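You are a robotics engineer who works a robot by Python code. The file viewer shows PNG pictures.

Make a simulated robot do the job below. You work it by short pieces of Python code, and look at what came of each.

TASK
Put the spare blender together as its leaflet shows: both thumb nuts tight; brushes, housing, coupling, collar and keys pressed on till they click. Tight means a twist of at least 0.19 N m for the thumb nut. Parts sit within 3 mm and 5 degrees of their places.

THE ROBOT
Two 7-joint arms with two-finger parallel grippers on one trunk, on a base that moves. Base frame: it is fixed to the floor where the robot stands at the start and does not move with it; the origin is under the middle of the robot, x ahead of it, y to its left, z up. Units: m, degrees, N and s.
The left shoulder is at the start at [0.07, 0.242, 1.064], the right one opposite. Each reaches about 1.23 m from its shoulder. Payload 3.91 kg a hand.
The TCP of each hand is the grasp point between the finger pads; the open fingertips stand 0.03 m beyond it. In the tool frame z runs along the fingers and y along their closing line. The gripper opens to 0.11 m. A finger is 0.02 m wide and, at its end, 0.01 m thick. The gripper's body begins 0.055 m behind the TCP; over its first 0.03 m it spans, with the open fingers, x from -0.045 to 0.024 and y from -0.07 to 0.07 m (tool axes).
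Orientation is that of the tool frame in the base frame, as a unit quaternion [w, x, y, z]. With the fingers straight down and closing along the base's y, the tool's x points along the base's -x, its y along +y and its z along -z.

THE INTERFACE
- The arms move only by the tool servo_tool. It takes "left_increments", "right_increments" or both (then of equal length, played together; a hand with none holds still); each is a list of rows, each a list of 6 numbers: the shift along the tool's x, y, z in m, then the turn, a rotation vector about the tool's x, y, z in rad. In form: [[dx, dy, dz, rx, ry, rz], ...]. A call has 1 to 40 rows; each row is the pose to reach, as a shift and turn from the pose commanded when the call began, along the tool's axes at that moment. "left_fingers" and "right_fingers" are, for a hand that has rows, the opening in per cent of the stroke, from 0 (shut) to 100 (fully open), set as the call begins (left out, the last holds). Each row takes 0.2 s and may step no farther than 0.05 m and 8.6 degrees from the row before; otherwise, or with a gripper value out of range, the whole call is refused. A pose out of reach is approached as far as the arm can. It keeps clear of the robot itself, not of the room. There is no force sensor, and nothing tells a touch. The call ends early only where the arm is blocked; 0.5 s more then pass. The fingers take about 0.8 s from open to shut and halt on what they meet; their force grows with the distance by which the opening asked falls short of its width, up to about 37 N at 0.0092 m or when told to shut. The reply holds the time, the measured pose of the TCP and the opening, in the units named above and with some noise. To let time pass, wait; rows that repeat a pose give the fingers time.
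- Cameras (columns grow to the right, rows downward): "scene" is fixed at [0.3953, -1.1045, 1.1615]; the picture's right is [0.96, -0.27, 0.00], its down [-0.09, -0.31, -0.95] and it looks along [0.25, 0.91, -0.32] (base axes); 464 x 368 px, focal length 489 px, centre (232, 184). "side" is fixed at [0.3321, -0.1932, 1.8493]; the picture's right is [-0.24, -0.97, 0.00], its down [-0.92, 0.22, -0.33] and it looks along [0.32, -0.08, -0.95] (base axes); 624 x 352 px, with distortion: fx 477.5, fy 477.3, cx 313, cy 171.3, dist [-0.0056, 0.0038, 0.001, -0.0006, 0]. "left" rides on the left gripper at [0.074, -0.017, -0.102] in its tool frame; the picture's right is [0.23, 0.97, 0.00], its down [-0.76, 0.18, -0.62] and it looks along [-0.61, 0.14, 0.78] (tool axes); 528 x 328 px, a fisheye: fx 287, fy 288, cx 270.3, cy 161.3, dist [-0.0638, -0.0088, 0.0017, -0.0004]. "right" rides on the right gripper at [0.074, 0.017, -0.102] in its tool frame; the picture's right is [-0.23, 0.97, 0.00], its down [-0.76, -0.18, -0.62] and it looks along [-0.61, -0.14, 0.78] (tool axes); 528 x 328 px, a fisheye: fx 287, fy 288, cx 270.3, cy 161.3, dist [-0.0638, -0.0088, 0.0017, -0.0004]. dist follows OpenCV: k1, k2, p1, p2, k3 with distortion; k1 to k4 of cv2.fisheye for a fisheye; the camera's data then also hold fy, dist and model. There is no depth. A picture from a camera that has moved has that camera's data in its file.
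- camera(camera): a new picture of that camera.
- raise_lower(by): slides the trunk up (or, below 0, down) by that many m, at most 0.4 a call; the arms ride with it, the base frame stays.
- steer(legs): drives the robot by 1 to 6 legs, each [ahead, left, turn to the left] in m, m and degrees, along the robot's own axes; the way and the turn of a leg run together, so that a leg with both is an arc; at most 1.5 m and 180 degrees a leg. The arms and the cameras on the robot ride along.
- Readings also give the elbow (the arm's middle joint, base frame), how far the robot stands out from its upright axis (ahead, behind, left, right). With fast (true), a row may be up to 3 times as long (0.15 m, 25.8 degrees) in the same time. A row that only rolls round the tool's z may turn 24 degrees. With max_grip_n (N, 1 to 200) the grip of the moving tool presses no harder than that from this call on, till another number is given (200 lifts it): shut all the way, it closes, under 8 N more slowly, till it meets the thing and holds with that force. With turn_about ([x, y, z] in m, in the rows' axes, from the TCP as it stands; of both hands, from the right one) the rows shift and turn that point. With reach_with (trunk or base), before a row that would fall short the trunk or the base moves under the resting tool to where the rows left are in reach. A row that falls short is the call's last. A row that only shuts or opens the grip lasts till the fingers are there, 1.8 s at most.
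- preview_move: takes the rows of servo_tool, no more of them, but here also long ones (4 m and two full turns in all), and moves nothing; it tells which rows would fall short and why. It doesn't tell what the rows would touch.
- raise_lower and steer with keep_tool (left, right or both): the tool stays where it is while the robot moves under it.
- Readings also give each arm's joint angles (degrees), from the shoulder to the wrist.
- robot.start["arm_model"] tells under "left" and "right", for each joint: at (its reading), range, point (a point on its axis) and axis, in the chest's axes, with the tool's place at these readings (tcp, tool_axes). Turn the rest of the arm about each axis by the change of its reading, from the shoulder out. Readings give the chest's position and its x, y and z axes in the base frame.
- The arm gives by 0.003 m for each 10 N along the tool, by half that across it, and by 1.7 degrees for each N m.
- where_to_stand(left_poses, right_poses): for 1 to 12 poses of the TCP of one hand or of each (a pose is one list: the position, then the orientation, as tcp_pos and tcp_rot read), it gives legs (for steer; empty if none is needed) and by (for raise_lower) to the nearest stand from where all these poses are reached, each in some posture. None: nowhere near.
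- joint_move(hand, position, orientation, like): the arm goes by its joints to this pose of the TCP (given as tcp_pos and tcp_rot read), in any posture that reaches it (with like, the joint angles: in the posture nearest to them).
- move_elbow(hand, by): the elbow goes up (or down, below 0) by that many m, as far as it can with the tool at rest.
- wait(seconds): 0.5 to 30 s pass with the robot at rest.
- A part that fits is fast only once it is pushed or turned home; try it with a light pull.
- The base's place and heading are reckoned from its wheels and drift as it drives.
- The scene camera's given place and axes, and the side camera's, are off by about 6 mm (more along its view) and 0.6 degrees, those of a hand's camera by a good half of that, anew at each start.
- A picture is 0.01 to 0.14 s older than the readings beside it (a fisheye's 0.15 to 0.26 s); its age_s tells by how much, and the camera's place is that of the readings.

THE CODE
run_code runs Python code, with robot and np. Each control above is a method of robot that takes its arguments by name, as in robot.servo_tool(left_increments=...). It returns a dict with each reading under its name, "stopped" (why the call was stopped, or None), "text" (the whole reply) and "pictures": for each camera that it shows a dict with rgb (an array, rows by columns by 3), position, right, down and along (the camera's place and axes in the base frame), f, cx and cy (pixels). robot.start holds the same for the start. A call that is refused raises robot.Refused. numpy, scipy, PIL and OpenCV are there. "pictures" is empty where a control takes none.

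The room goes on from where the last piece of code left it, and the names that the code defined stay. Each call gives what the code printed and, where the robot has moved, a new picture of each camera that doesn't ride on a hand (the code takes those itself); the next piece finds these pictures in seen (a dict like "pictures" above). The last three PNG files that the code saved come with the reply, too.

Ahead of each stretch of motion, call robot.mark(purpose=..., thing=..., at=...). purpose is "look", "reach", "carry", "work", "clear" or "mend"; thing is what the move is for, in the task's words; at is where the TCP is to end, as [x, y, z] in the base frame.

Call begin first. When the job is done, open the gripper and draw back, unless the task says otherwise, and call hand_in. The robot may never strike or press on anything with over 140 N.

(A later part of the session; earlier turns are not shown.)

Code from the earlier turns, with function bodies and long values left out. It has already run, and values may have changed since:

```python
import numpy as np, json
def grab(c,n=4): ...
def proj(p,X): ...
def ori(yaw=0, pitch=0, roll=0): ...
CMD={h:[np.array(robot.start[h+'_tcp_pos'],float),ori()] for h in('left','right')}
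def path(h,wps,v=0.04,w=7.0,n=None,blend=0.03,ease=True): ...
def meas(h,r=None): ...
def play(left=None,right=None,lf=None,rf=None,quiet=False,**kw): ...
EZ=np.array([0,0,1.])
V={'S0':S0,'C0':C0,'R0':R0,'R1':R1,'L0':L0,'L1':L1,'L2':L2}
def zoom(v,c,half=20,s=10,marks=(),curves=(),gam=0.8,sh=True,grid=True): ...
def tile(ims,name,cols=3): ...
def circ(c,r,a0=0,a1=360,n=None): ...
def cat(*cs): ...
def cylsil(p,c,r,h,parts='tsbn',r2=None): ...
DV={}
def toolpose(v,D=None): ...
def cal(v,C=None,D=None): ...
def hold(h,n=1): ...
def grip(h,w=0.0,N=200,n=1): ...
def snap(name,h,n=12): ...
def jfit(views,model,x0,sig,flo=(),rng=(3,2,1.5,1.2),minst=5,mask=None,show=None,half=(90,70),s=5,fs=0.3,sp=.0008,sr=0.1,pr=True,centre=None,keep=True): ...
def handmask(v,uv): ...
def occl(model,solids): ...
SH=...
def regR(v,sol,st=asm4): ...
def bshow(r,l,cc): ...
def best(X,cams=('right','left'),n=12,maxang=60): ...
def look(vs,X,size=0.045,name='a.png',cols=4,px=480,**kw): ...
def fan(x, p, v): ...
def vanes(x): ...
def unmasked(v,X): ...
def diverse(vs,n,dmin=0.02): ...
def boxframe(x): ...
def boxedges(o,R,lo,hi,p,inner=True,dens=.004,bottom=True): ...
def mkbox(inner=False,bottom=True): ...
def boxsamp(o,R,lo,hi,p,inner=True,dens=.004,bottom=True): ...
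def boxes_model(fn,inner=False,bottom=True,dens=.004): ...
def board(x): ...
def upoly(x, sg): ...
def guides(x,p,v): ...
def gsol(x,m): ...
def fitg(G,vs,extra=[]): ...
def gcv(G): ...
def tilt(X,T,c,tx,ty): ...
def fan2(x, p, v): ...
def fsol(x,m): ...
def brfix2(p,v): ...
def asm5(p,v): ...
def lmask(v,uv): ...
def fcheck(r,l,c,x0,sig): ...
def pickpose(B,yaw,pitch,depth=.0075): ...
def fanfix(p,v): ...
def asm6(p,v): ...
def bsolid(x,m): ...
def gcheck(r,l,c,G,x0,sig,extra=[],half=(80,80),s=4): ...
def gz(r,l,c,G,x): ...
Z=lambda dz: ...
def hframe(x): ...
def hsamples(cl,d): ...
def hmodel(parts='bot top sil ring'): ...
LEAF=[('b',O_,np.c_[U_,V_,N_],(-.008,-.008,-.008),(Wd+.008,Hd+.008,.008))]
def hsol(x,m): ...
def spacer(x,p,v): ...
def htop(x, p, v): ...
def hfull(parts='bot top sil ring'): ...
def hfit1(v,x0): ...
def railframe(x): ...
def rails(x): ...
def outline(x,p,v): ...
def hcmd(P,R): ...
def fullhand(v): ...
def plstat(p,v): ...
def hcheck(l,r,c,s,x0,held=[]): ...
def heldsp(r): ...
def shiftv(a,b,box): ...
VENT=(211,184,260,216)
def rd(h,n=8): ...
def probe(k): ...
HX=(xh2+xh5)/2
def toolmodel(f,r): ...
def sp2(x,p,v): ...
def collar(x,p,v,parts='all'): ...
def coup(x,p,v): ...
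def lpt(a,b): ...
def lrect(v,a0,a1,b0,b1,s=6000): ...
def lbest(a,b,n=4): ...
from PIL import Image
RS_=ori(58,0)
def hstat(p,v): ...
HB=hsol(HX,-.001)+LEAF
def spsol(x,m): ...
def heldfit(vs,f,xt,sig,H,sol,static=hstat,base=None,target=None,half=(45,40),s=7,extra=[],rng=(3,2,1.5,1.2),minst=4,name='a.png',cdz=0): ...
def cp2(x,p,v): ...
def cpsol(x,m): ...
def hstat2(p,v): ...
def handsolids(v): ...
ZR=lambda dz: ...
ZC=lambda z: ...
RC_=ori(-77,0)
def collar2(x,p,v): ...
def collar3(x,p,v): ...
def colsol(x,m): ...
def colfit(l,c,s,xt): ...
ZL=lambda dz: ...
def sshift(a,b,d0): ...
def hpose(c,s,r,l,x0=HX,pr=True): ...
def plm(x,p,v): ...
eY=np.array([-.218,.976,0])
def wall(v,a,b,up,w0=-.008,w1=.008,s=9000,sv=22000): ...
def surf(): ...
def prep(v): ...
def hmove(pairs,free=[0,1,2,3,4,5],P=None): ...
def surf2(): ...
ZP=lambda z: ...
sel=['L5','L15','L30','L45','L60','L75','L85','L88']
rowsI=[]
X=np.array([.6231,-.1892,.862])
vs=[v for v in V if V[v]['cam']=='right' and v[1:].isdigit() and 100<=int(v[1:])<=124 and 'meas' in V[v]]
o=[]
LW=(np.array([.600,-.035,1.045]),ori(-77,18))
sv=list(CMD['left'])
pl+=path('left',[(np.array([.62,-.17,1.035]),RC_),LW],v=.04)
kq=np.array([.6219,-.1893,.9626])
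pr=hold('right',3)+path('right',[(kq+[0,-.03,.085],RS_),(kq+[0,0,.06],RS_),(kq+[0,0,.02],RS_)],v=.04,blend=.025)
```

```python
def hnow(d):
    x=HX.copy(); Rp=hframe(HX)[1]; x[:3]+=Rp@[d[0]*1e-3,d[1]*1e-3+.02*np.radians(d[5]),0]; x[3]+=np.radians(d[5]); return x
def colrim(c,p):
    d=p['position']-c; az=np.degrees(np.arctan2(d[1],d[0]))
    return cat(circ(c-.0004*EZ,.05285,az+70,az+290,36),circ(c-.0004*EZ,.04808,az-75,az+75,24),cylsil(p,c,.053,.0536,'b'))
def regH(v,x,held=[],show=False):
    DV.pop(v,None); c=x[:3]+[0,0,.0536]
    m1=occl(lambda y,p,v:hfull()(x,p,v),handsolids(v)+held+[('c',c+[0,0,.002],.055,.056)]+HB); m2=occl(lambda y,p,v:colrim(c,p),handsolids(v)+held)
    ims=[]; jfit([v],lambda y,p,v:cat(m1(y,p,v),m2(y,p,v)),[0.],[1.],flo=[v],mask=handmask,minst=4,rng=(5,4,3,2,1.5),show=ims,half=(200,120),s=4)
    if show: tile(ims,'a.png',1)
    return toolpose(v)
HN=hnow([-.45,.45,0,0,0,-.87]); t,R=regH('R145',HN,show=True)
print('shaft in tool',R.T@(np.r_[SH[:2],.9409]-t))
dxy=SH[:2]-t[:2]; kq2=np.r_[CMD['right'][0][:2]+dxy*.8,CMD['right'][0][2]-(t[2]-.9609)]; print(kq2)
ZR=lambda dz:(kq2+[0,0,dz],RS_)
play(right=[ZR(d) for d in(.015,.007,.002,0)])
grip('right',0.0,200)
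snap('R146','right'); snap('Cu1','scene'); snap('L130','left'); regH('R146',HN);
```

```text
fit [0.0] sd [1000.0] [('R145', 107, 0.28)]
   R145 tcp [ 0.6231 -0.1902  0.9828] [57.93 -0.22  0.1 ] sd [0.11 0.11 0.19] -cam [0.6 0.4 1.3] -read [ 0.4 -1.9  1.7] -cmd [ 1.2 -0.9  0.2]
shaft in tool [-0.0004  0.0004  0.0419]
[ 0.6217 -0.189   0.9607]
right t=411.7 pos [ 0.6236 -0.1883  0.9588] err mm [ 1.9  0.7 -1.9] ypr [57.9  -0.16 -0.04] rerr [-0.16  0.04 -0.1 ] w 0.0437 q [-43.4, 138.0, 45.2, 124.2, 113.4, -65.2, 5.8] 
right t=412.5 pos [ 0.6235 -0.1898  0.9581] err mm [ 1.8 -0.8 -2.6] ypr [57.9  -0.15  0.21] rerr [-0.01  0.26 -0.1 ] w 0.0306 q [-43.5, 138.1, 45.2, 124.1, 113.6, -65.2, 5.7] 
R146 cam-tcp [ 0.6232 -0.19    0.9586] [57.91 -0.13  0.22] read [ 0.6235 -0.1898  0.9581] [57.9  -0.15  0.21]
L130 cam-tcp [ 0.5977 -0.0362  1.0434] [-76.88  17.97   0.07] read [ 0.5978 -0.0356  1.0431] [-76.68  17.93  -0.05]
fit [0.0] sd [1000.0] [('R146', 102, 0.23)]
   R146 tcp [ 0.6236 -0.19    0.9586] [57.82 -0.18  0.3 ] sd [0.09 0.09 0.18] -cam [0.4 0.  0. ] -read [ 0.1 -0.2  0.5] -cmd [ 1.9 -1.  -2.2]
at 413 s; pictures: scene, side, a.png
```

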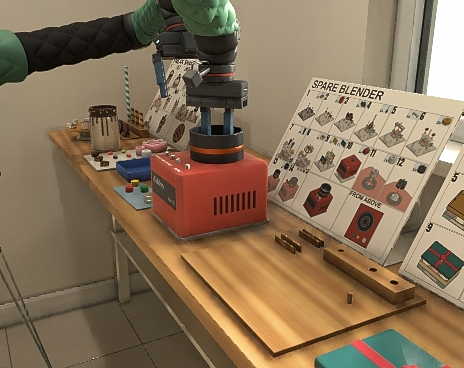

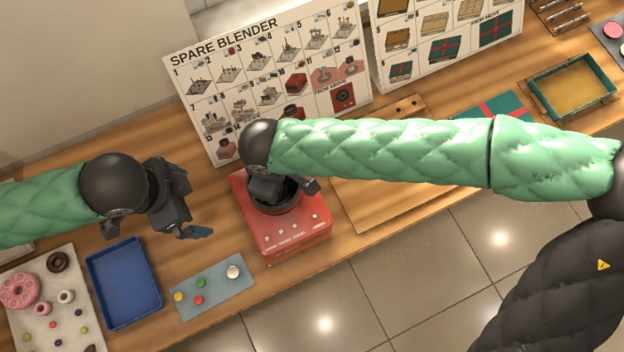

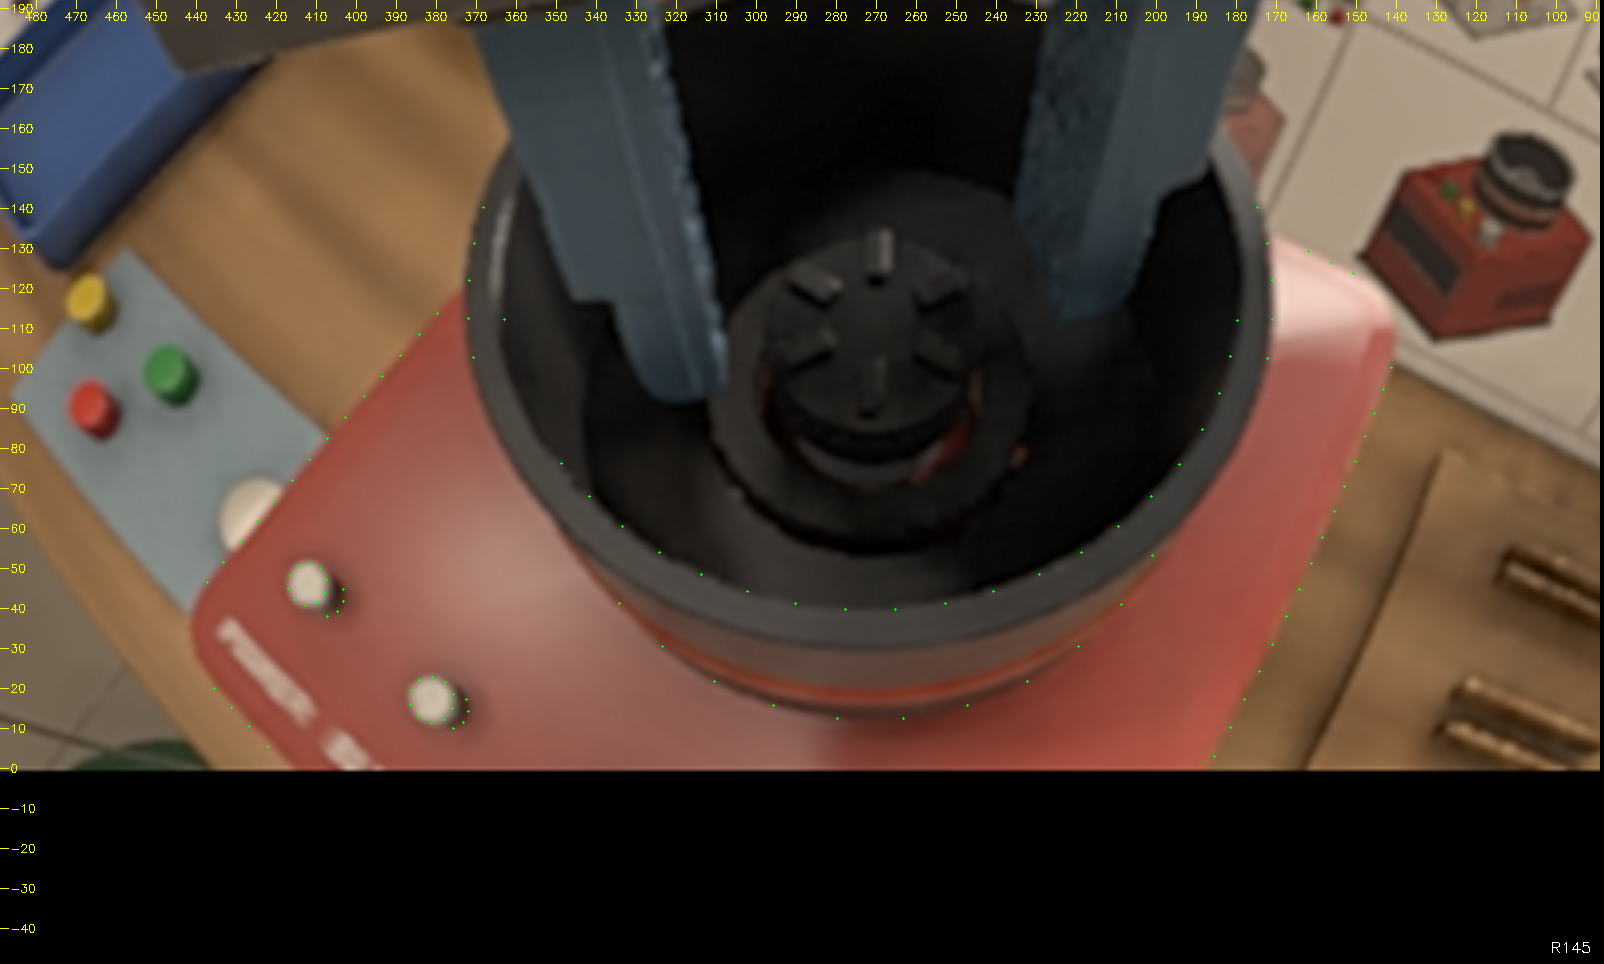

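```python
for k,d in enumerate((.002,.004,.006,.008,.010,.012,.0145)):
    play(right=[ZR(d)],quiet=True); V['Cv']=grab('scene',6); V['Rv%d'%k]=grab('right',4)
    e=(meas('right')[0]-CMD['right'][0])*1e3; vs_=shiftv('Cu1','Cv',VENT)
    print(d,'err',e.round(1),'hand up mm',(-2*shiftv('Cu1','Cv',(190,84,246,106))[1]).round(2),'vent',vs_.round(2),'coupling in cam',shiftv('R146','Rv%d'%k,(250,110,290,145)).round(2))
    if abs(vs_[1])>.7 or e[2]<-11: break
snap('R147','right')
tile([zoom(v,(270,115),(55,55),6,gam=.5) for v in('R146','R147')],'a.png',2)
```

```text
0.002 err [ 0.1 -0.7 -2.6] hand up mm 1.83 vent [-0.   -0.02] coupling in cam [ 0.01 -0.01]
0.004 err [ 1.4 -1.8 -2.9] hand up mm 3.62 vent [-0.   -0.01] coupling in cam [-0.08  0.06]
0.006 err [ 2.5 -1.2 -4.4] hand up mm 3.73 vent [ 0. -0.] coupling in cam [0.1 0.1]
0.008 err [ 0.2 -0.5 -4. ] hand up mm 6.67 vent [0. 0.] coupling in cam [0.18 0.02]
0.01 err [ 1.2 -0.8 -2. ] hand up mm 10.38 vent [ 0.   -0.01] coupling in cam [ 0.21 -0.04]
0.012 err [ 0.7  0.9 -2.1] hand up mm 11.94 vent [ 0.   -0.02] coupling in cam [ 0.08 -0.15]
0.0145 err [ 0.3 -0.7 -2.2] hand up mm 0.39 vent [-0.   -0.02] coupling in cam [ 0.14 -0.21]
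R147 cam-tcp [ 0.6218 -0.1895  0.9727] [57.99 -0.12  0.17] read [ 0.622  -0.1897  0.973 ] [57.9  -0.1   0.06]
at 417 s; pictures: scene, side, a.png
```

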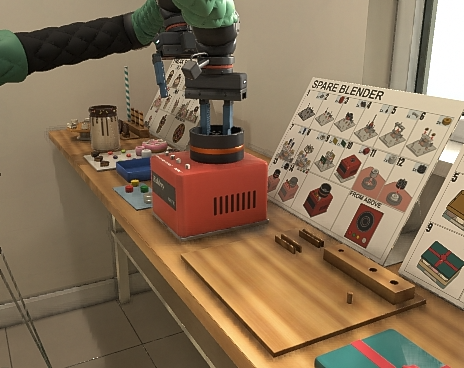

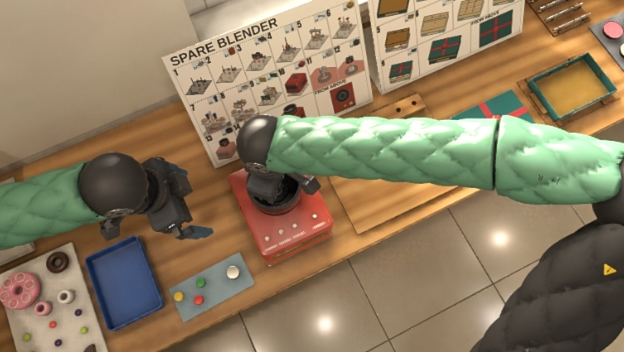

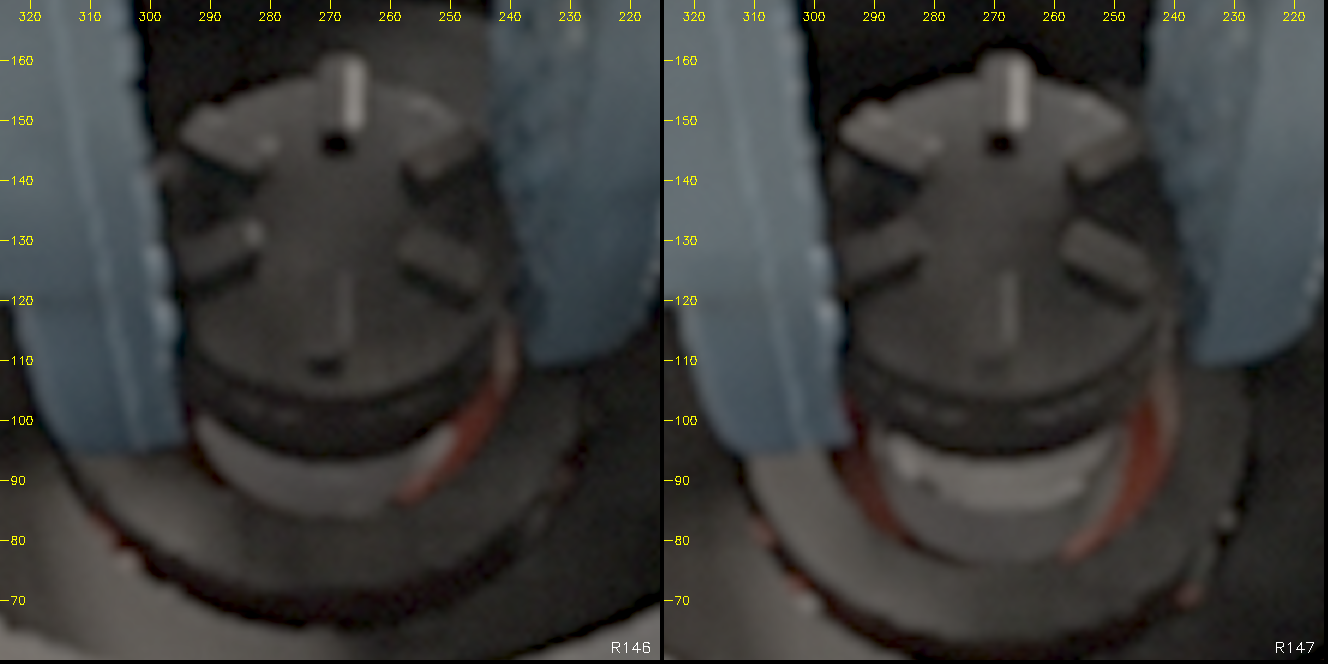

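```python
t147,R147_=regH('R147',HN)
RW=(np.array([.615,-.385,1.06]),RS_)
pr=path('right',[(kq2+[0,0,.075],RS_),RW],v=.04,blend=.025)
ch=np.r_[HN[:2]+[.0003,.0003],1.004]
pl=hold('left',4)+path('left',[(ch+[-.002,.02,.03],RC_),(ch,RC_)],v=.035,w=6,blend=.02)
for i in range(max(len(pl),len(pr))):
    a=pl[min(i,len(pl)-1)];b=pr[min(i,len(pr)-1)]; print(a[0].round(3),b[0].round(3),round(np.linalg.norm(a[0]-b[0]),3))
robot.mark(purpose='mend',thing='housing',at=ch.tolist())
play(left=pl+[pl[-1]],right=pr)
snap('Cu2','scene'); snap('L131','left'); print(hmove([('C102','Cu2')],[0,1,5]))
t,R=regH('L131',HN,show=True); print('collar in tool',R.T@(HN[:3]+[0,0,.0536]-t))
```

```text
fit [0.0] sd [1000.0] [('R147', 107, 0.3)]
   R147 tcp [ 0.6225 -0.1892  0.9726] [57.84 -0.13  0.17] sd [0.1  0.1  0.19] -cam [ 0.7  0.3 -0. ] -read [ 0.5  0.5 -0.4] -cmd [ 0.8 -0.2 -2.6]
[ 0.6   -0.035  1.045] [ 0.622 -0.189  0.995] 0.163
[ 0.6   -0.035  1.045] [ 0.622 -0.194  1.029] 0.162
[ 0.6   -0.035  1.045] [ 0.62  -0.226  1.04 ] 0.192
[ 0.6   -0.035  1.045] [ 0.619 -0.265  1.045] 0.231
[ 0.602 -0.05   1.044] [ 0.618 -0.304  1.05 ] 0.254
[ 0.607 -0.08   1.041] [ 0.616 -0.342  1.055] 0.262
[ 0.612 -0.111  1.039] [ 0.615 -0.371  1.058] 0.262
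[ 0.617 -0.141  1.036] [ 0.615 -0.385  1.06 ] 0.245
[ 0.621 -0.169  1.03 ] [ 0.615 -0.385  1.06 ] 0.218
[ 0.622 -0.183  1.013] [ 0.615 -0.385  1.06 ] 0.208
[ 0.623 -0.189  1.004] [ 0.615 -0.385  1.06 ] 0.204
left t=419.9 pos [ 0.6227 -0.189   1.0013] err mm [-0.3 -0.3 -2.7] ypr [-76.93  -0.02  -0.16] rerr [-0.02  0.16  0.07] w 0.1098 q [102.1, 11.7, -88.2, 103.6, 102.1, -91.0, 15.3] 
right t=419.9 pos [ 0.6157 -0.3857  1.0584] err mm [ 0.7 -0.7 -1.6] ypr [57.9  -0.1   0.06] rerr [-0.06  0.1  -0.1 ] w 0.0306 q [-30.1, 117.6, 41.0, 120.0, 113.9, -84.6, -12.7] 
L131 cam-tcp [ 0.6208 -0.1895  1.0009] [-76.85   0.06  -0.03] read [ 0.6227 -0.189   1.0013] [-76.93  -0.02  -0.16]
(array([-0.46,  0.45,  0.  ,  0.  ,  0.  , -0.86]), 0.0633)
fit [0.0] sd [1000.0] [('L131', 122, 0.36)]
   L131 tcp [ 0.6217 -0.19    1.0006] [-76.95  -0.02  -0.19] sd [0.12 0.12 0.16] -cam [ 1.  -0.5 -0.3] -read [-1.  -1.  -0.7] -cmd [-1.2 -1.2 -3.4]
collar in tool [0.0007 0.0012 0.0353]
at 420 s; pictures: scene, side, a.png
```

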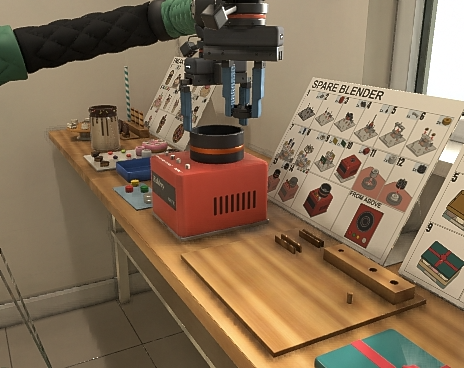

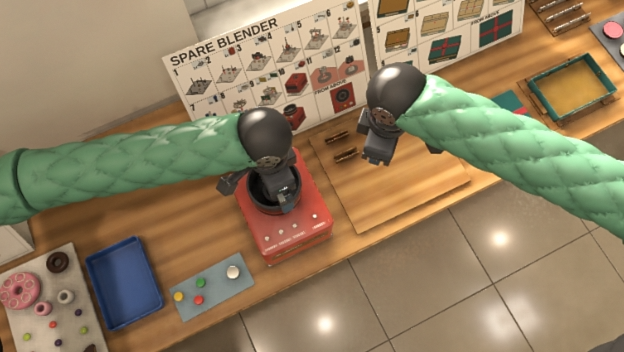

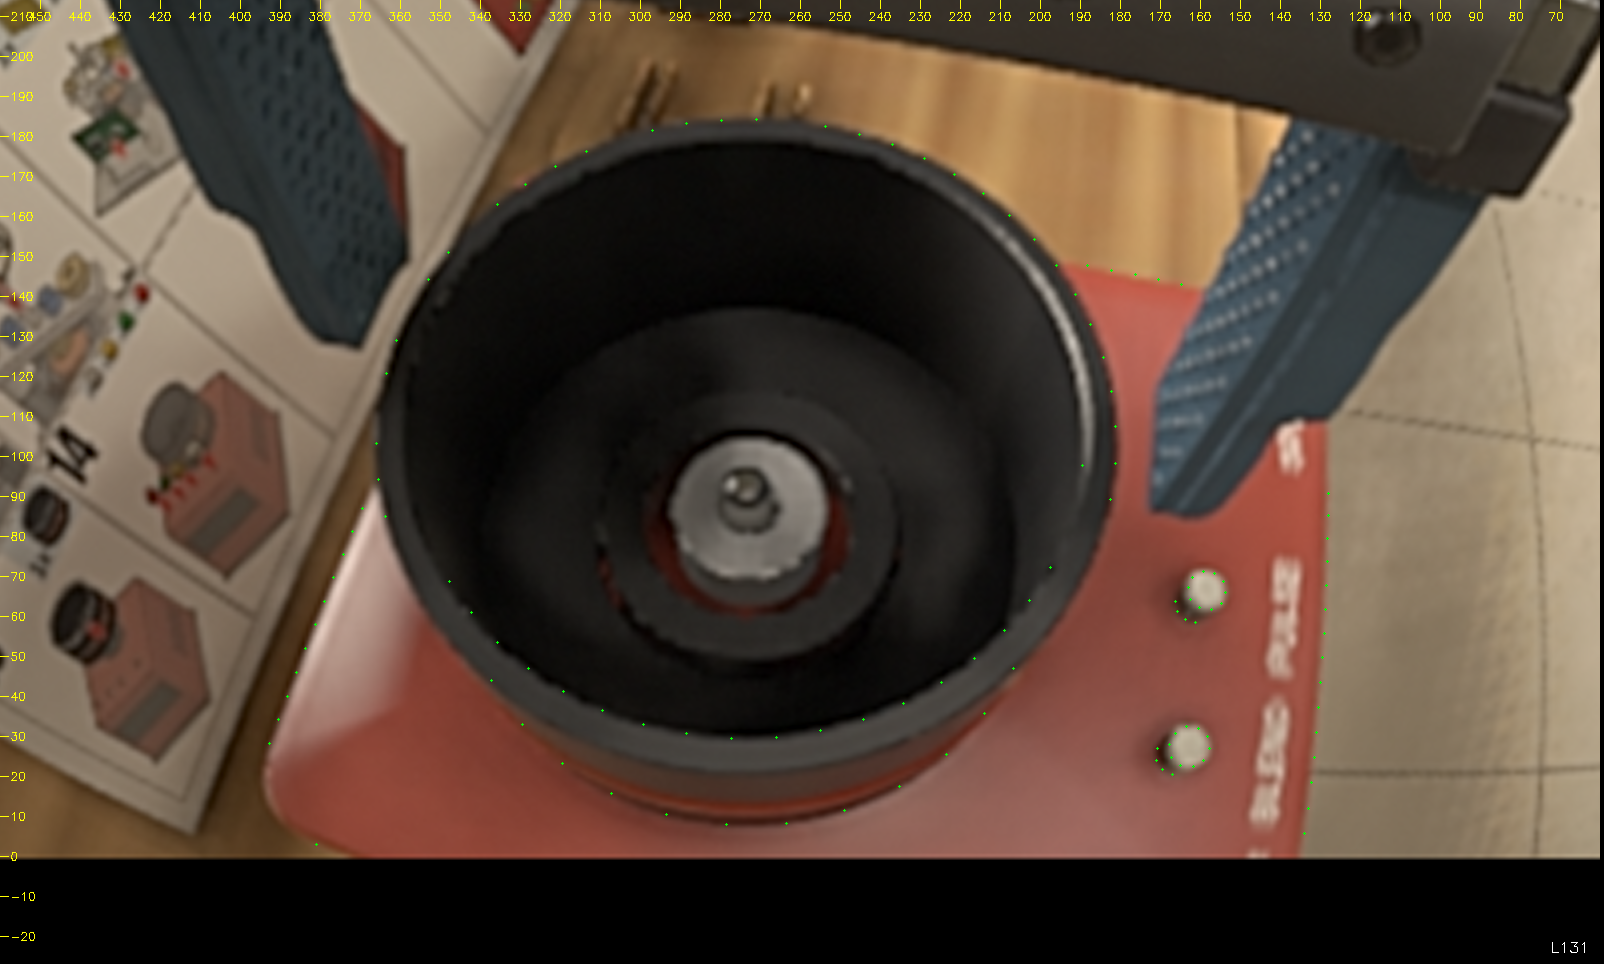

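```python
h0=CMD['left'][0]+RC_@[.0004,.0003,0]
ZL=lambda z:(np.array([h0[0],h0[1],z]),RC_)
play(left=[ZL(z) for z in(1.002,.998,.991,.983,.977,.975)])
e=meas('left')[0][2]-.975
assert e<.0003
grip('left',0.0,200)
snap('Cu3','scene'); snap('L132','left'); print(hmove([('C102','Cu3')],[0,1,5]))
for z in((.9765,.978),(.9795,.981)):
    play(left=[ZL(a) for a in z]); V['Cv']=grab('scene',8)
    print('vent mm',(shiftv('Cu3','Cv',VENT)*2).round(2),'stripe',(sshift('C102','Cv',6)-sshift('C102','Cu3',7)).round(2))
```

```text
left t=421.5 pos [ 0.6227 -0.1876  0.9729] err mm [-0.5  0.7 -2.1] ypr [-76.93  -0.02  -0.16] rerr [-0.02  0.16  0.07] w 0.1098 q [100.3, 11.8, -89.4, 104.3, 100.1, -89.9, 15.7] 
left t=422.5 pos [ 0.6233 -0.1893  0.974 ] err mm [ 0.1 -1.  -1. ] ypr [-76.93  -0.09  -0.07] rerr [0.07 0.09 0.07] w 0.1042 q [101.2, 11.8, -90.0, 104.1, 100.9, -89.4, 15.5] 
L132 cam-tcp [ 0.623  -0.1892  0.972 ] [-76.88  -0.04  -0.08] read [ 0.6233 -0.1893  0.974 ] [-76.93  -0.09  -0.07]
(array([-0.44,  0.01,  0.  ,  0.  ,  0.  , -0.89]), 0.063)
left t=423.4 pos [ 0.6215 -0.1883  0.9754] err mm [-1.7 -0.  -2.6] ypr [-76.93  -0.16   0.02] rerr [0.16 0.02 0.07] w 0.1042 q [101.3, 11.7, -89.9, 104.1, 100.9, -89.6, 15.5] 
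vent mm [-0.28 -1.67] stripe [-1.15 -1.71]
left t=424.0 pos [ 0.6227 -0.1884  0.9773] err mm [-0.5 -0.1 -3.7] ypr [-76.93  -0.09  -0.07] rerr [0.07 0.09 0.07] w 0.1042 q [101.4, 11.8, -89.7, 104.1, 101.1, -89.7, 15.5] 
vent mm [ 0.23 -3.69] stripe [-0.07 -3.9 ]
at 424 s; pictures: scene, side
```

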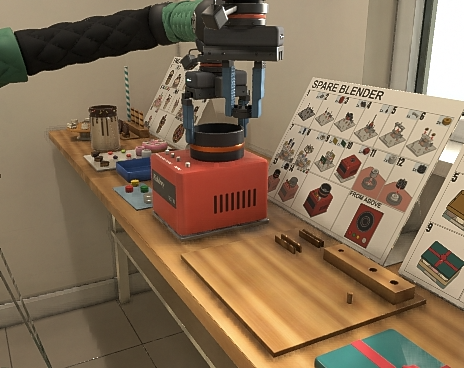

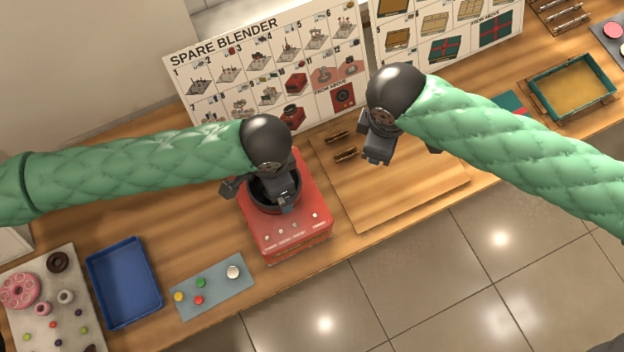

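```python
RC2=ori(-76.45,0)
ZL=lambda z,R=None:(np.array([h0[0],h0[1],z]),RC2 if R is None else R)
play(left=[ZL(.9835,RC_),ZL(.987,ori(-76.8,0)),ZL(.991,ori(-76.6,0)),ZL(.9945),ZL(.997),ZL(.998),ZL(.998)])
snap('Cu4','scene'); snap('S26','side'); snap('L133','left'); snap('R148','right')
def hpose2(c,s,r,l,x0):
    col=[('c',x0[:3]+[0,0,.056],.056,.056)]; hl=fullhand(l)+fullhand(r)+col; DV.pop(l,None)
    m=occl(hfull(),hl+LEAF); ml=occl(hfull(),handsolids(l)+col); mr=occl(lambda x,p,v:colrim(x[:3]+hframe(x)[1]@[0,0,.0536],p),handsolids(l))
    x=jfit([c,s,l],lambda x,p,v:cat(ml(x,p,v),mr(x,p,v)) if v==l else m(x,p,v),x0,[.002,.002,.002,.03,.01,.01]+[0]*18,flo=[l],mask=handmask,minst=4,rng=(3,2.5,2,1.5,1.2),pr=False)
    o,R=hframe(x); o0,R0=hframe(HX); b=R0.T@(o+R@[-.02,0,-.12]-(o0+R0@[-.02,0,-.12]))
    print('bottom centre mm',(b*1e3).round(2),'top',(R0.T@(o-o0)*1e3).round(2),'yaw %.2f'%np.degrees(x[3]),'tilt',np.degrees(x[4:6]).round(2)); return x
x0=HN.copy(); x0[2]+=.021
xl=hpose2('Cu4','S26','R148','L133',x0)
print('reference, seated:'); hpose2('Cr3','S18','R143','L121',HX);
tile([zoom('L133',(268,105),(100,75),4.5,gam=.6),zoom('Cu4',(212,175),(100,75),4.5)],'a.png',2)
```

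```text
left t=425.4 pos [ 0.6227 -0.1873  0.9965] err mm [-0.5  1.  -1.5] ypr [-76.19  -0.16   0.02] rerr [0.16 0.02 0.26] w 0.1042 q [102.4, 11.7, -88.6, 103.6, 102.2, -90.9, 15.8] 
L133 cam-tcp [ 0.6223 -0.1887  0.9952] [-76.43  -0.15   0.02] read [ 0.6227 -0.1873  0.9965] [-76.19  -0.16   0.02]
R148 cam-tcp [ 0.6162 -0.3857  1.0595] [57.93 -0.14  0.18] read [ 0.6161 -0.3854  1.0583] [57.9  -0.15  0.21]
bottom centre mm [-0.22  0.14 22.86] top [-0.08  0.37 22.84] yaw 12.88 tilt [0.03 0.15]
reference, seated:
bottom centre mm [-0.37 -0.25  0.35] top [ 0.08 -0.21  0.27] yaw 13.06 tilt [0.21 0.07]
at 425 s; pictures: scene, side, a.png
```

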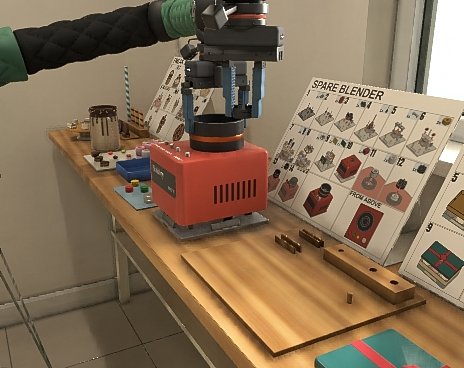

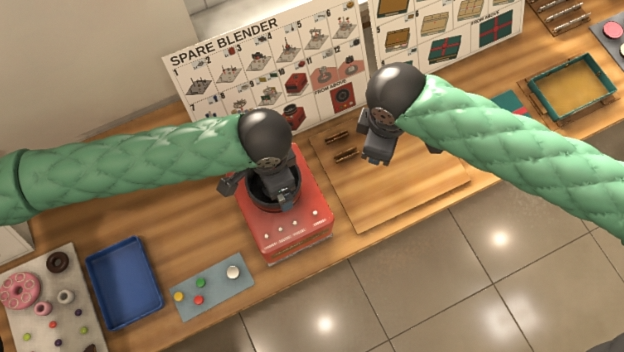

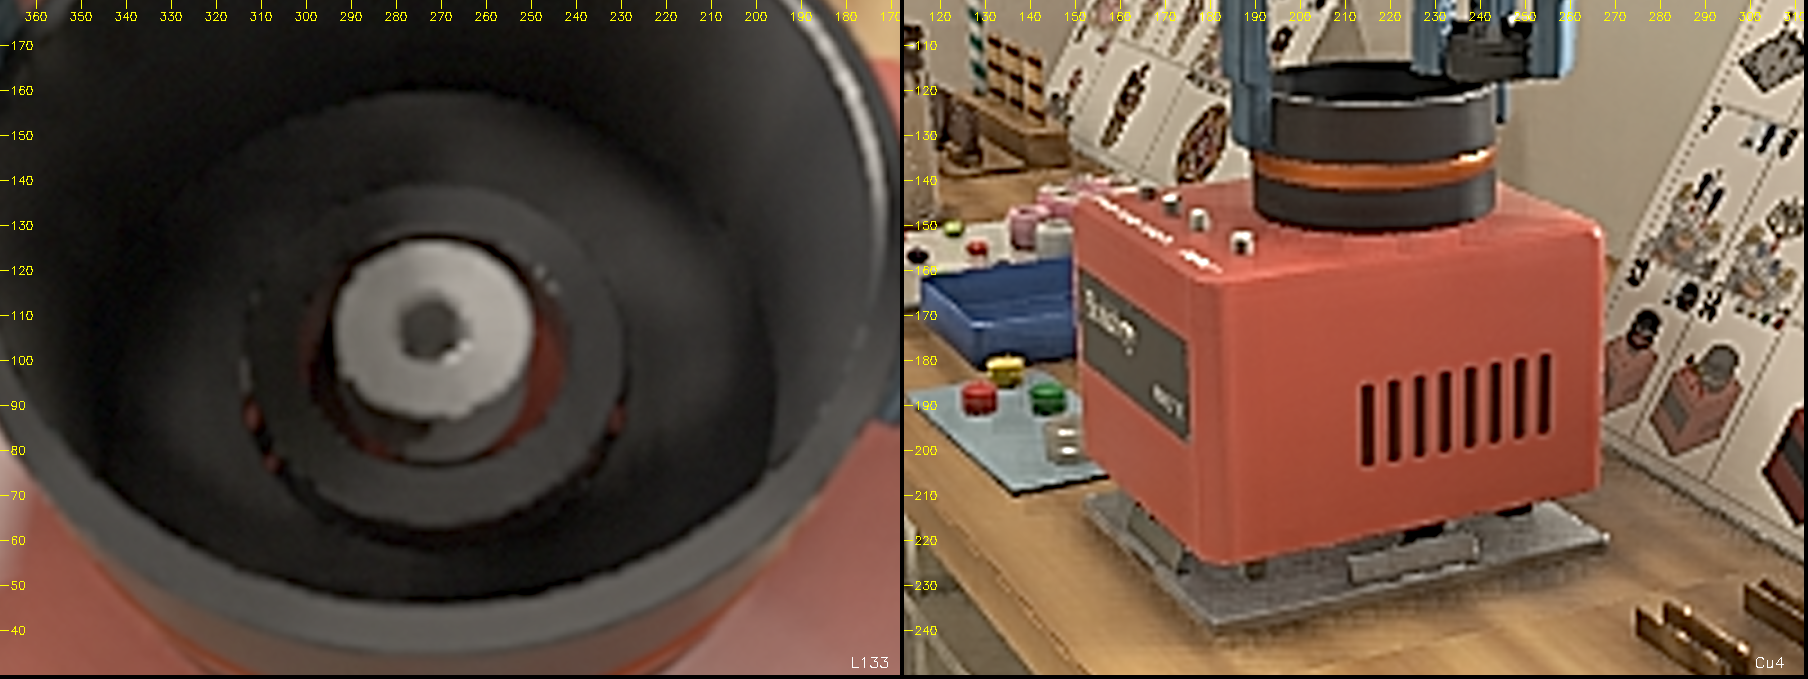

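```python
h0=h0+[-.0002,-.0003,0]
robot.mark(purpose='work',thing='housing',at=ZL(.973)[0].tolist())
play(left=[ZL(z) for z in(.996,.992,.988,.984,.980,.978)])
e=meas('left')[0][2]-.978
def st(n):
    snap(n,'scene'); print('   vent px',shiftv('C102',n,VENT).round(2),hmove([('C102',n)],[0,1,5]))
st('Cw0')
if e<0:
    for k,zs in enumerate(((.976,.9745),(.9725,),(.970,.967,.967)),1):
        play(left=[ZL(z) for z in zs]); st('Cw%d'%k)
    snap('S27','side'); print(hmove([('C102','Cw3'),('S17','S27')]))
```

```text
left t=426.9 pos [ 0.623  -0.1887  0.977 ] err mm [ 0.  -0.1 -1. ] ypr [-76.19  -0.16   0.02] rerr [0.16 0.02 0.26] w 0.1042 q [101.1, 11.6, -89.5, 104.0, 100.8, -90.1, 16.1] 
   vent px [-0.36 -1.24] (array([ 2.35,  5.08,  0.  ,  0.  ,  0.  , -0.33]), 0.1124)
left t=427.6 pos [ 0.6231 -0.189   0.9744] err mm [ 0.1 -0.4 -0.1] ypr [-76.19  -0.25  -0.05] rerr [0.23 0.11 0.26] w 0.1042 q [101.0, 11.6, -89.6, 104.0, 100.7, -90.0, 16.1] 
   vent px [-0.49 -0.27] (array([ 0.25,  1.62,  0.  ,  0.  ,  0.  , -0.37]), 0.0956)
left t=428.2 pos [ 0.6233 -0.1888  0.9739] err mm [ 0.3 -0.2  1.4] ypr [-76.19  -0.18  -0.14] rerr [0.14 0.18 0.26] w 0.1042 q [100.9, 11.7, -89.5, 103.9, 100.7, -90.0, 16.0] 
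   vent px [-0.5  -0.19] (array([-0.03,  1.22,  0.  ,  0.  ,  0.  , -0.33]), 0.0931)
left t=428.9 pos [ 0.6223 -0.1881  0.9736] err mm [-0.7  0.5  6.6] ypr [-76.19  -0.18  -0.14] rerr [0.14 0.18 0.26] w 0.1042 q [100.7, 11.7, -89.6, 103.9, 100.5, -89.9, 15.9] 
   vent px [-0.54  0.24] (array([-0.77, -0.27,  0.  ,  0.  ,  0.  , -0.44]), 0.0914)
(array([-0.7 , -0.21, -0.03, -0.  , -0.02, -0.45]), 0.0727)
at 429 s; pictures: scene, side
```

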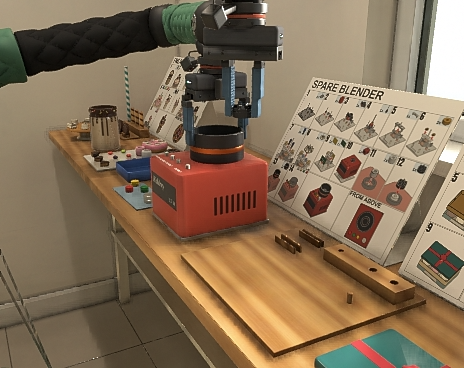

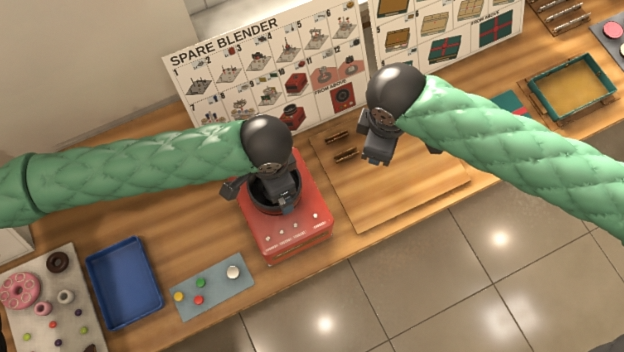

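```python
robot.mark(purpose='clear',thing='housing',at=ZL(.9705)[0].tolist())
play(left=[ZL(.969),ZL(.9705),ZL(.9705)],lf=.11)
snap('Cw4','scene'); snap('S28','side'); snap('L134','left'); print(hmove([('C102','Cw4'),('S17','S28')]),hmove([('C102','Cw4')],[0,1,5]))
t,R=regH('L134',hnow(hmove([('C102','Cw4')],[0,1,5])[0])); print('collar in tool',R.T@(hnow([-.7,-.2,0,0,0,-.45])[:3]+[0,0,.0536]-t))
tile([zoom('L134',(272,105),(60,55),8,gam=.55),zoom('Cw4',(212,222),(62,55),8)],'a.png',2)
```

```text
left t=430.0 pos [ 0.6239 -0.1878  0.9693] err mm [ 0.9  0.8 -1.2] ypr [-76.19  -0.18  -0.14] rerr [0.14 0.18 0.26] w 0.1096 q [100.9, 11.7, -90.2, 104.1, 100.5, -89.3, 16.0] 
L134 cam-tcp [ 0.6229 -0.1893  0.969 ] [-76.46  -0.21  -0.06] read [ 0.6239 -0.1878  0.9693] [-76.19  -0.18  -0.14]
(array([-0.69, -0.21, -0.03, -0.01, -0.02, -0.45]), 0.0714) (array([-0.77, -0.26,  0.  ,  0.  ,  0.  , -0.43]), 0.0901)
fit [0.0] sd [1000.0] [('L134', 92, 0.19)]
   L134 tcp [ 0.6211 -0.1895  0.9695] [-76.41  -0.19  -0.14] sd [0.12 0.11 0.14] -cam [-1.8 -0.2  0.5] -read [-2.8 -1.7  0.2] -cmd [-1.9 -1.  -1. ]
collar in tool [-0.0004  0.0014  0.0042]
at 430 s; pictures: scene, side, a.png
```

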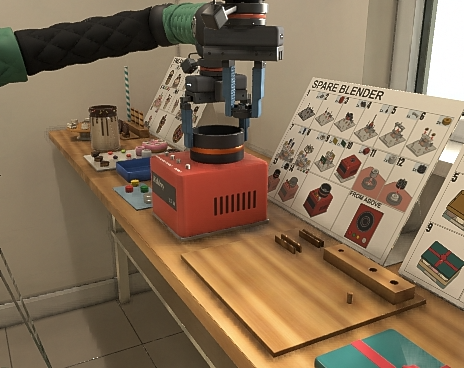

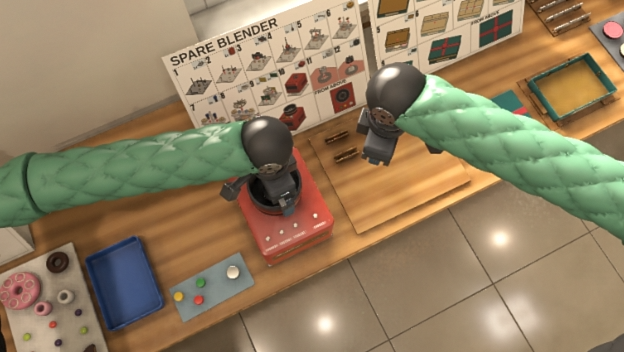

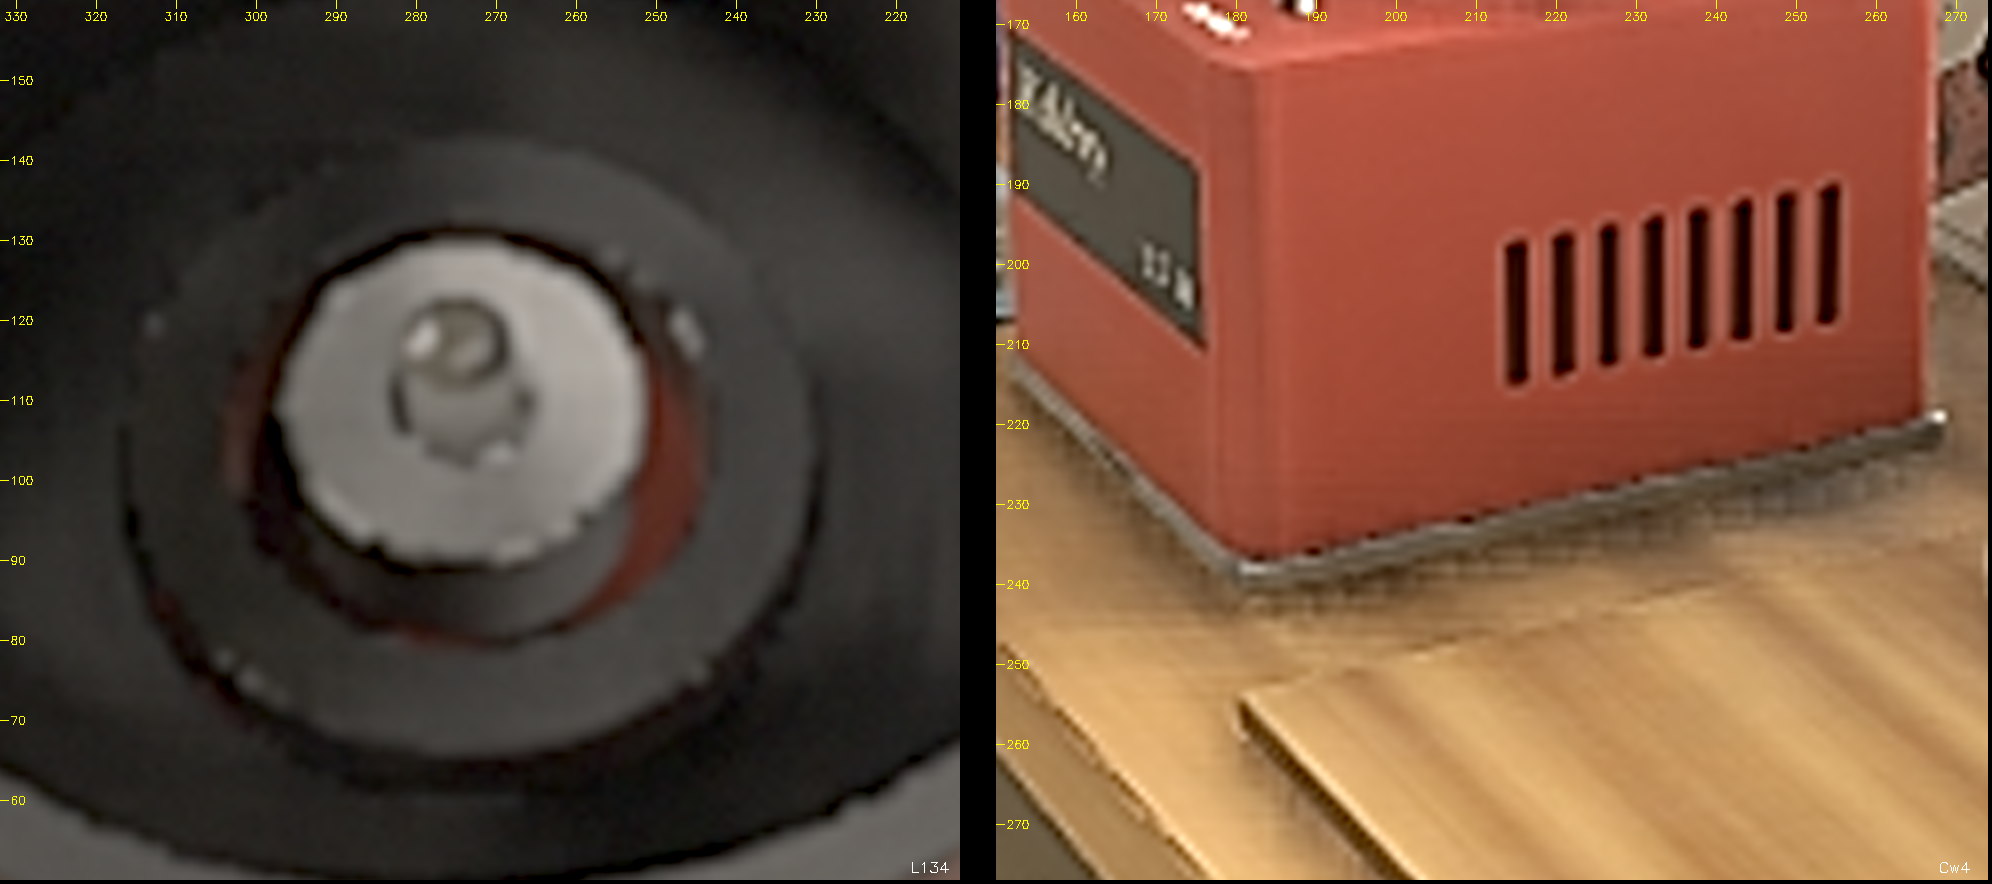

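```python
robot.mark(purpose='work',thing='housing',at=ZL(.9735)[0].tolist())
eX=np.array([.976,.218,0])
b0=ZL(.9735)[0]+eX*.0009
play(left=[(b0,RC2)])
snap('L135','left'); t,R=regH('L135',hnow([-.7,-.2,0,0,0,-.45])); ct=R.T@(hnow([-.7,-.2,0,0,0,-.45])[:3]+[0,0,.0536]-t); print('collar in tool',ct)
play(left=hold('left',4),lf=0.0,max_grip_n=2); st('Cx0')
for k in(1,2):
    play(left=[(b0+(eX*.0008+eY*.0004)*k,RC2)]*2); st('Cx%d'%k)
    if abs(shiftv('Cw4','Cx%d'%k,VENT)[0])>.15: break
snap('L136','left'); t,R=regH('L136',hnow(hmove([('C102','Cx%d'%k)],[0,1,5])[0]));
```

```text
left t=430.4 pos [ 0.6246 -0.1867  0.9719] err mm [ 0.8  1.7 -1.6] ypr [-76.44  -0.18  -0.14] rerr [0.14 0.18 0.01] w 0.1096 q [101.0, 11.7, -90.0, 104.0, 100.7, -89.5, 15.9] 
L135 cam-tcp [ 0.6236 -0.1895  0.9707] [-76.35  -0.16  -0.17] read [ 0.6246 -0.1867  0.9719] [-76.44  -0.18  -0.14]
fit [0.0] sd [1000.0] [('L135', 98, 0.15)]
   L135 tcp [ 0.6225 -0.1894  0.9704] [-76.47  -0.19  -0.19] sd [0.12 0.1  0.14] -cam [-1.1  0.1 -0.3] -read [-2.1 -2.7 -1.5] -cmd [-1.3 -1.  -3.1]
collar in tool [-0.0002 -0.      0.0051]
left t=431.8 pos [ 0.6244 -0.1867  0.9723] err mm [ 0.6  1.7 -1.2] ypr [-76.35  -0.23   0.11] rerr [ 0.25 -0.05  0.1 ] w 0.1049 q [101.1, 11.7, -90.1, 104.2, 100.5, -89.5, 16.1] 
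   vent px [-0.5   0.24] (array([-0.48, -0.1 ,  0.  ,  0.  ,  0.  , -0.49]), 0.0867)
left t=432.3 pos [ 0.6245 -0.1864  0.9723] err mm [-0.   1.4 -1.2] ypr [-76.35  -0.14   0.18] rerr [ 0.18 -0.14  0.1 ] w 0.1049 q [101.0, 11.8, -90.1, 104.2, 100.4, -89.4, 16.1] 
   vent px [-0.51  0.18] (array([-0.38,  0.09,  0.  ,  0.  ,  0.  , -0.51]), 0.0817)
left t=432.8 pos [ 0.6243 -0.1867  0.9716] err mm [-0.9  0.5 -1.9] ypr [-76.35  -0.14   0.18] rerr [ 0.18 -0.14  0.1 ] w 0.105 q [101.0, 11.8, -90.0, 104.1, 100.4, -89.4, 15.9] 
   vent px [-0.31 -0.03] (array([ 0.3 ,  0.57,  0.  ,  0.  ,  0.  , -0.52]), 0.0771)
L136 cam-tcp [ 0.6234 -0.1886  0.973 ] [-76.32  -0.03   0.14] read [ 0.6243 -0.1867  0.9716] [-76.35  -0.14   0.18]
fit [0.0] sd [1000.0] [('L136', 97, 0.16)]
   L136 tcp [ 0.6228 -0.1884  0.9719] [-76.43  -0.08   0.16] sd [0.11 0.1  0.14] -cam [-0.6  0.2 -1.1] -read [-1.5 -1.7  0.3] -cmd [-2.4 -1.1 -1.6]
at 433 s; pictures: scene, side
```

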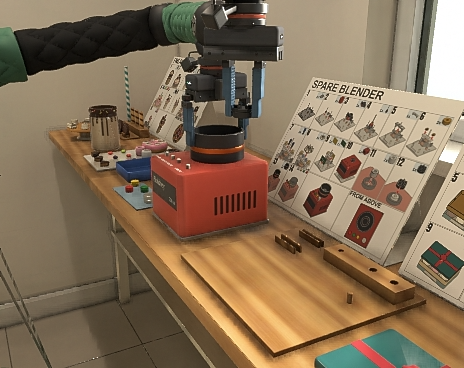

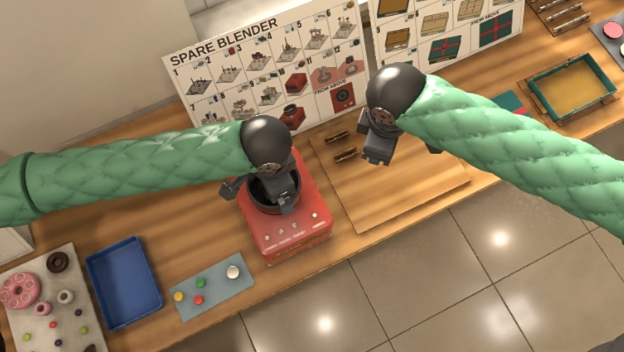

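```python
b1=CMD['left'][0]-eX*.0007-eY*.0009
play(left=[(b1,RC2)]*2); st('Cx3')
d=hmove([('C102','Cx3')],[0,1,5])[0]
if np.hypot(d[0],d[1])>.3:
    b1=b1-(eX*d[0]+eY*d[1])*1e-3*1.1
    play(left=[(b1,RC2)]*2); st('Cx4')
ZB=lambda dz:(b1+[0,0,dz],RC2)
play(left=[ZB(0)],lf=0.0,max_grip_n=200); st('Cx5')
for k,dz in enumerate((-.002,-.004,-.007),6):
    play(left=[ZB(dz)]*2); st('Cx%d'%k)
```

```text
left t=433.3 pos [ 0.6243 -0.1868  0.9716] err mm [-0.4  1.5 -1.9] ypr [-76.35  -0.14   0.18] rerr [ 0.18 -0.14  0.1 ] w 0.1049 q [101.0, 11.8, -90.0, 104.1, 100.4, -89.5, 16.0] 
   vent px [-0.2  -0.07] (array([ 0.6 ,  0.66,  0.  ,  0.  ,  0.  , -0.49]), 0.0868)
left t=433.8 pos [ 0.6236 -0.1879  0.9731] err mm [-0.7  1.2 -0.4] ypr [-76.35  -0.21   0.27] rerr [ 0.27 -0.21  0.1 ] w 0.1049 q [101.0, 11.6, -90.1, 104.0, 100.4, -89.5, 16.0] 
   vent px [-0.19  0.05] (array([ 0.49,  0.23,  0.  ,  0.  ,  0.  , -0.58]), 0.0915)
left t=434.5 pos [ 0.6233 -0.1883  0.9731] err mm [-1.   0.8 -0.4] ypr [-76.35  -0.21   0.27] rerr [ 0.27 -0.21  0.1 ] w 0.1042 q [101.0, 11.6, -90.1, 103.9, 100.4, -89.6, 16.1] 
   vent px [-0.25  0.27] (array([ 0.13, -0.47,  0.  ,  0.  ,  0.  , -0.7 ]), 0.0911)
left t=435.0 pos [ 0.6233 -0.1882  0.9731] err mm [-1.   0.9  1.6] ypr [-76.35  -0.21   0.27] rerr [ 0.27 -0.21  0.1 ] w 0.1042 q [101.0, 11.6, -90.1, 104.0, 100.4, -89.6, 16.0] 
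   vent px [-0.24  0.26] (array([ 0.11, -0.48,  0.  ,  0.  ,  0.  , -0.7 ]), 0.0908)
left t=435.5 pos [ 0.6233 -0.1882  0.973 ] err mm [-1.   0.9  3.5] ypr [-76.35  -0.21   0.27] rerr [ 0.27 -0.21  0.1 ] w 0.1042 q [100.9, 11.6, -90.0, 103.9, 100.4, -89.6, 16.0] 
   vent px [-0.24  0.27] (array([ 0.06, -0.6 ,  0.  ,  0.  ,  0.  , -0.71]), 0.0768)
left t=436.0 pos [ 0.6233 -0.1882  0.973 ] err mm [-1.   0.9  6.5] ypr [-76.35  -0.21   0.27] rerr [ 0.27 -0.21  0.1 ] w 0.1042 q [100.9, 11.6, -90.0, 103.8, 100.3, -89.6, 15.9] 
   vent px [-0.23  0.27] (array([ 0.06, -0.61,  0.  ,  0.  ,  0.  , -0.71]), 0.0775)
at 436 s; pictures: scene, side
```

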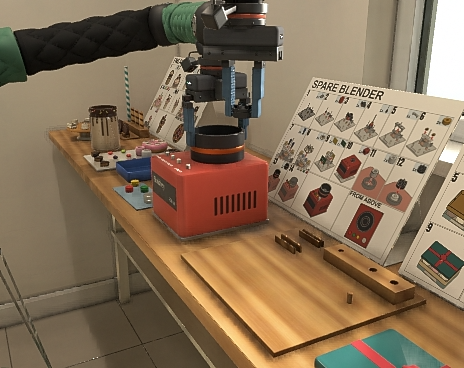

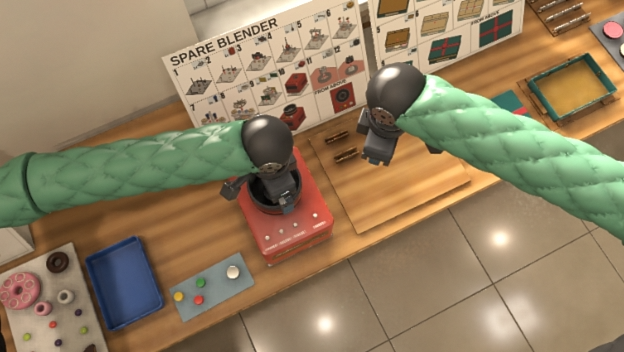

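```python
robot.mark(purpose='work',thing='housing',at=ZB(.004)[0].tolist())
play(left=[ZB(-.003),ZB(0)],quiet=True); 
s0=sshift('C102','Cx8',7)
for k,z in enumerate((.9755,.9765,.9775,.9785,.9795)):
    play(left=[ZB(z-.9735)],quiet=True); n='Cy%d'%k; V[n]=grab('scene',10); V['Ly%d'%k]=grab('left',6)
    vv=shiftv('Cx8',n,VENT)*2; pn=shiftv('Cx8',n,(162,149,193,172))*2; ss=sshift('C102',n,7)-s0
    print(z,'err',((meas('left')[0]-CMD['left'][0])*1e3).round(1),'vent',vv.round(2),'pins',pn.round(2),'stripe',ss.round(2),'loose would be %.1f'%((z-.9763)*1e3))
    if -ss[1]>2.2: break
tile([zoom(n,(212,185),(70,65),7)],'a.png',1)
```

```text
0.9755 err [-0.6  1.  -2.4] vent [ 0.16 -0.09] pins [ 0.09 -0.15] stripe [ 0.07 -0.07] loose would be -0.8
0.9765 err [-0.4  1.2 -4. ] vent [-0.35 -1.62] pins [-0.08 -1.44] stripe [-0.54 -1.68] loose would be 0.2
0.9775 err [-0.8  0.1 -4.6] vent [ 0.04 -1.16] pins [ 0.27 -1.15] stripe [ 0.09 -1.24] loose would be 1.2
0.9785 err [-1.5 -0.4 -4.5] vent [ 0.09 -2.42] pins [ 0.32 -2.58] stripe [ 0.35 -2.52] loose would be 2.2
at 439 s; pictures: scene, side, a.png
```

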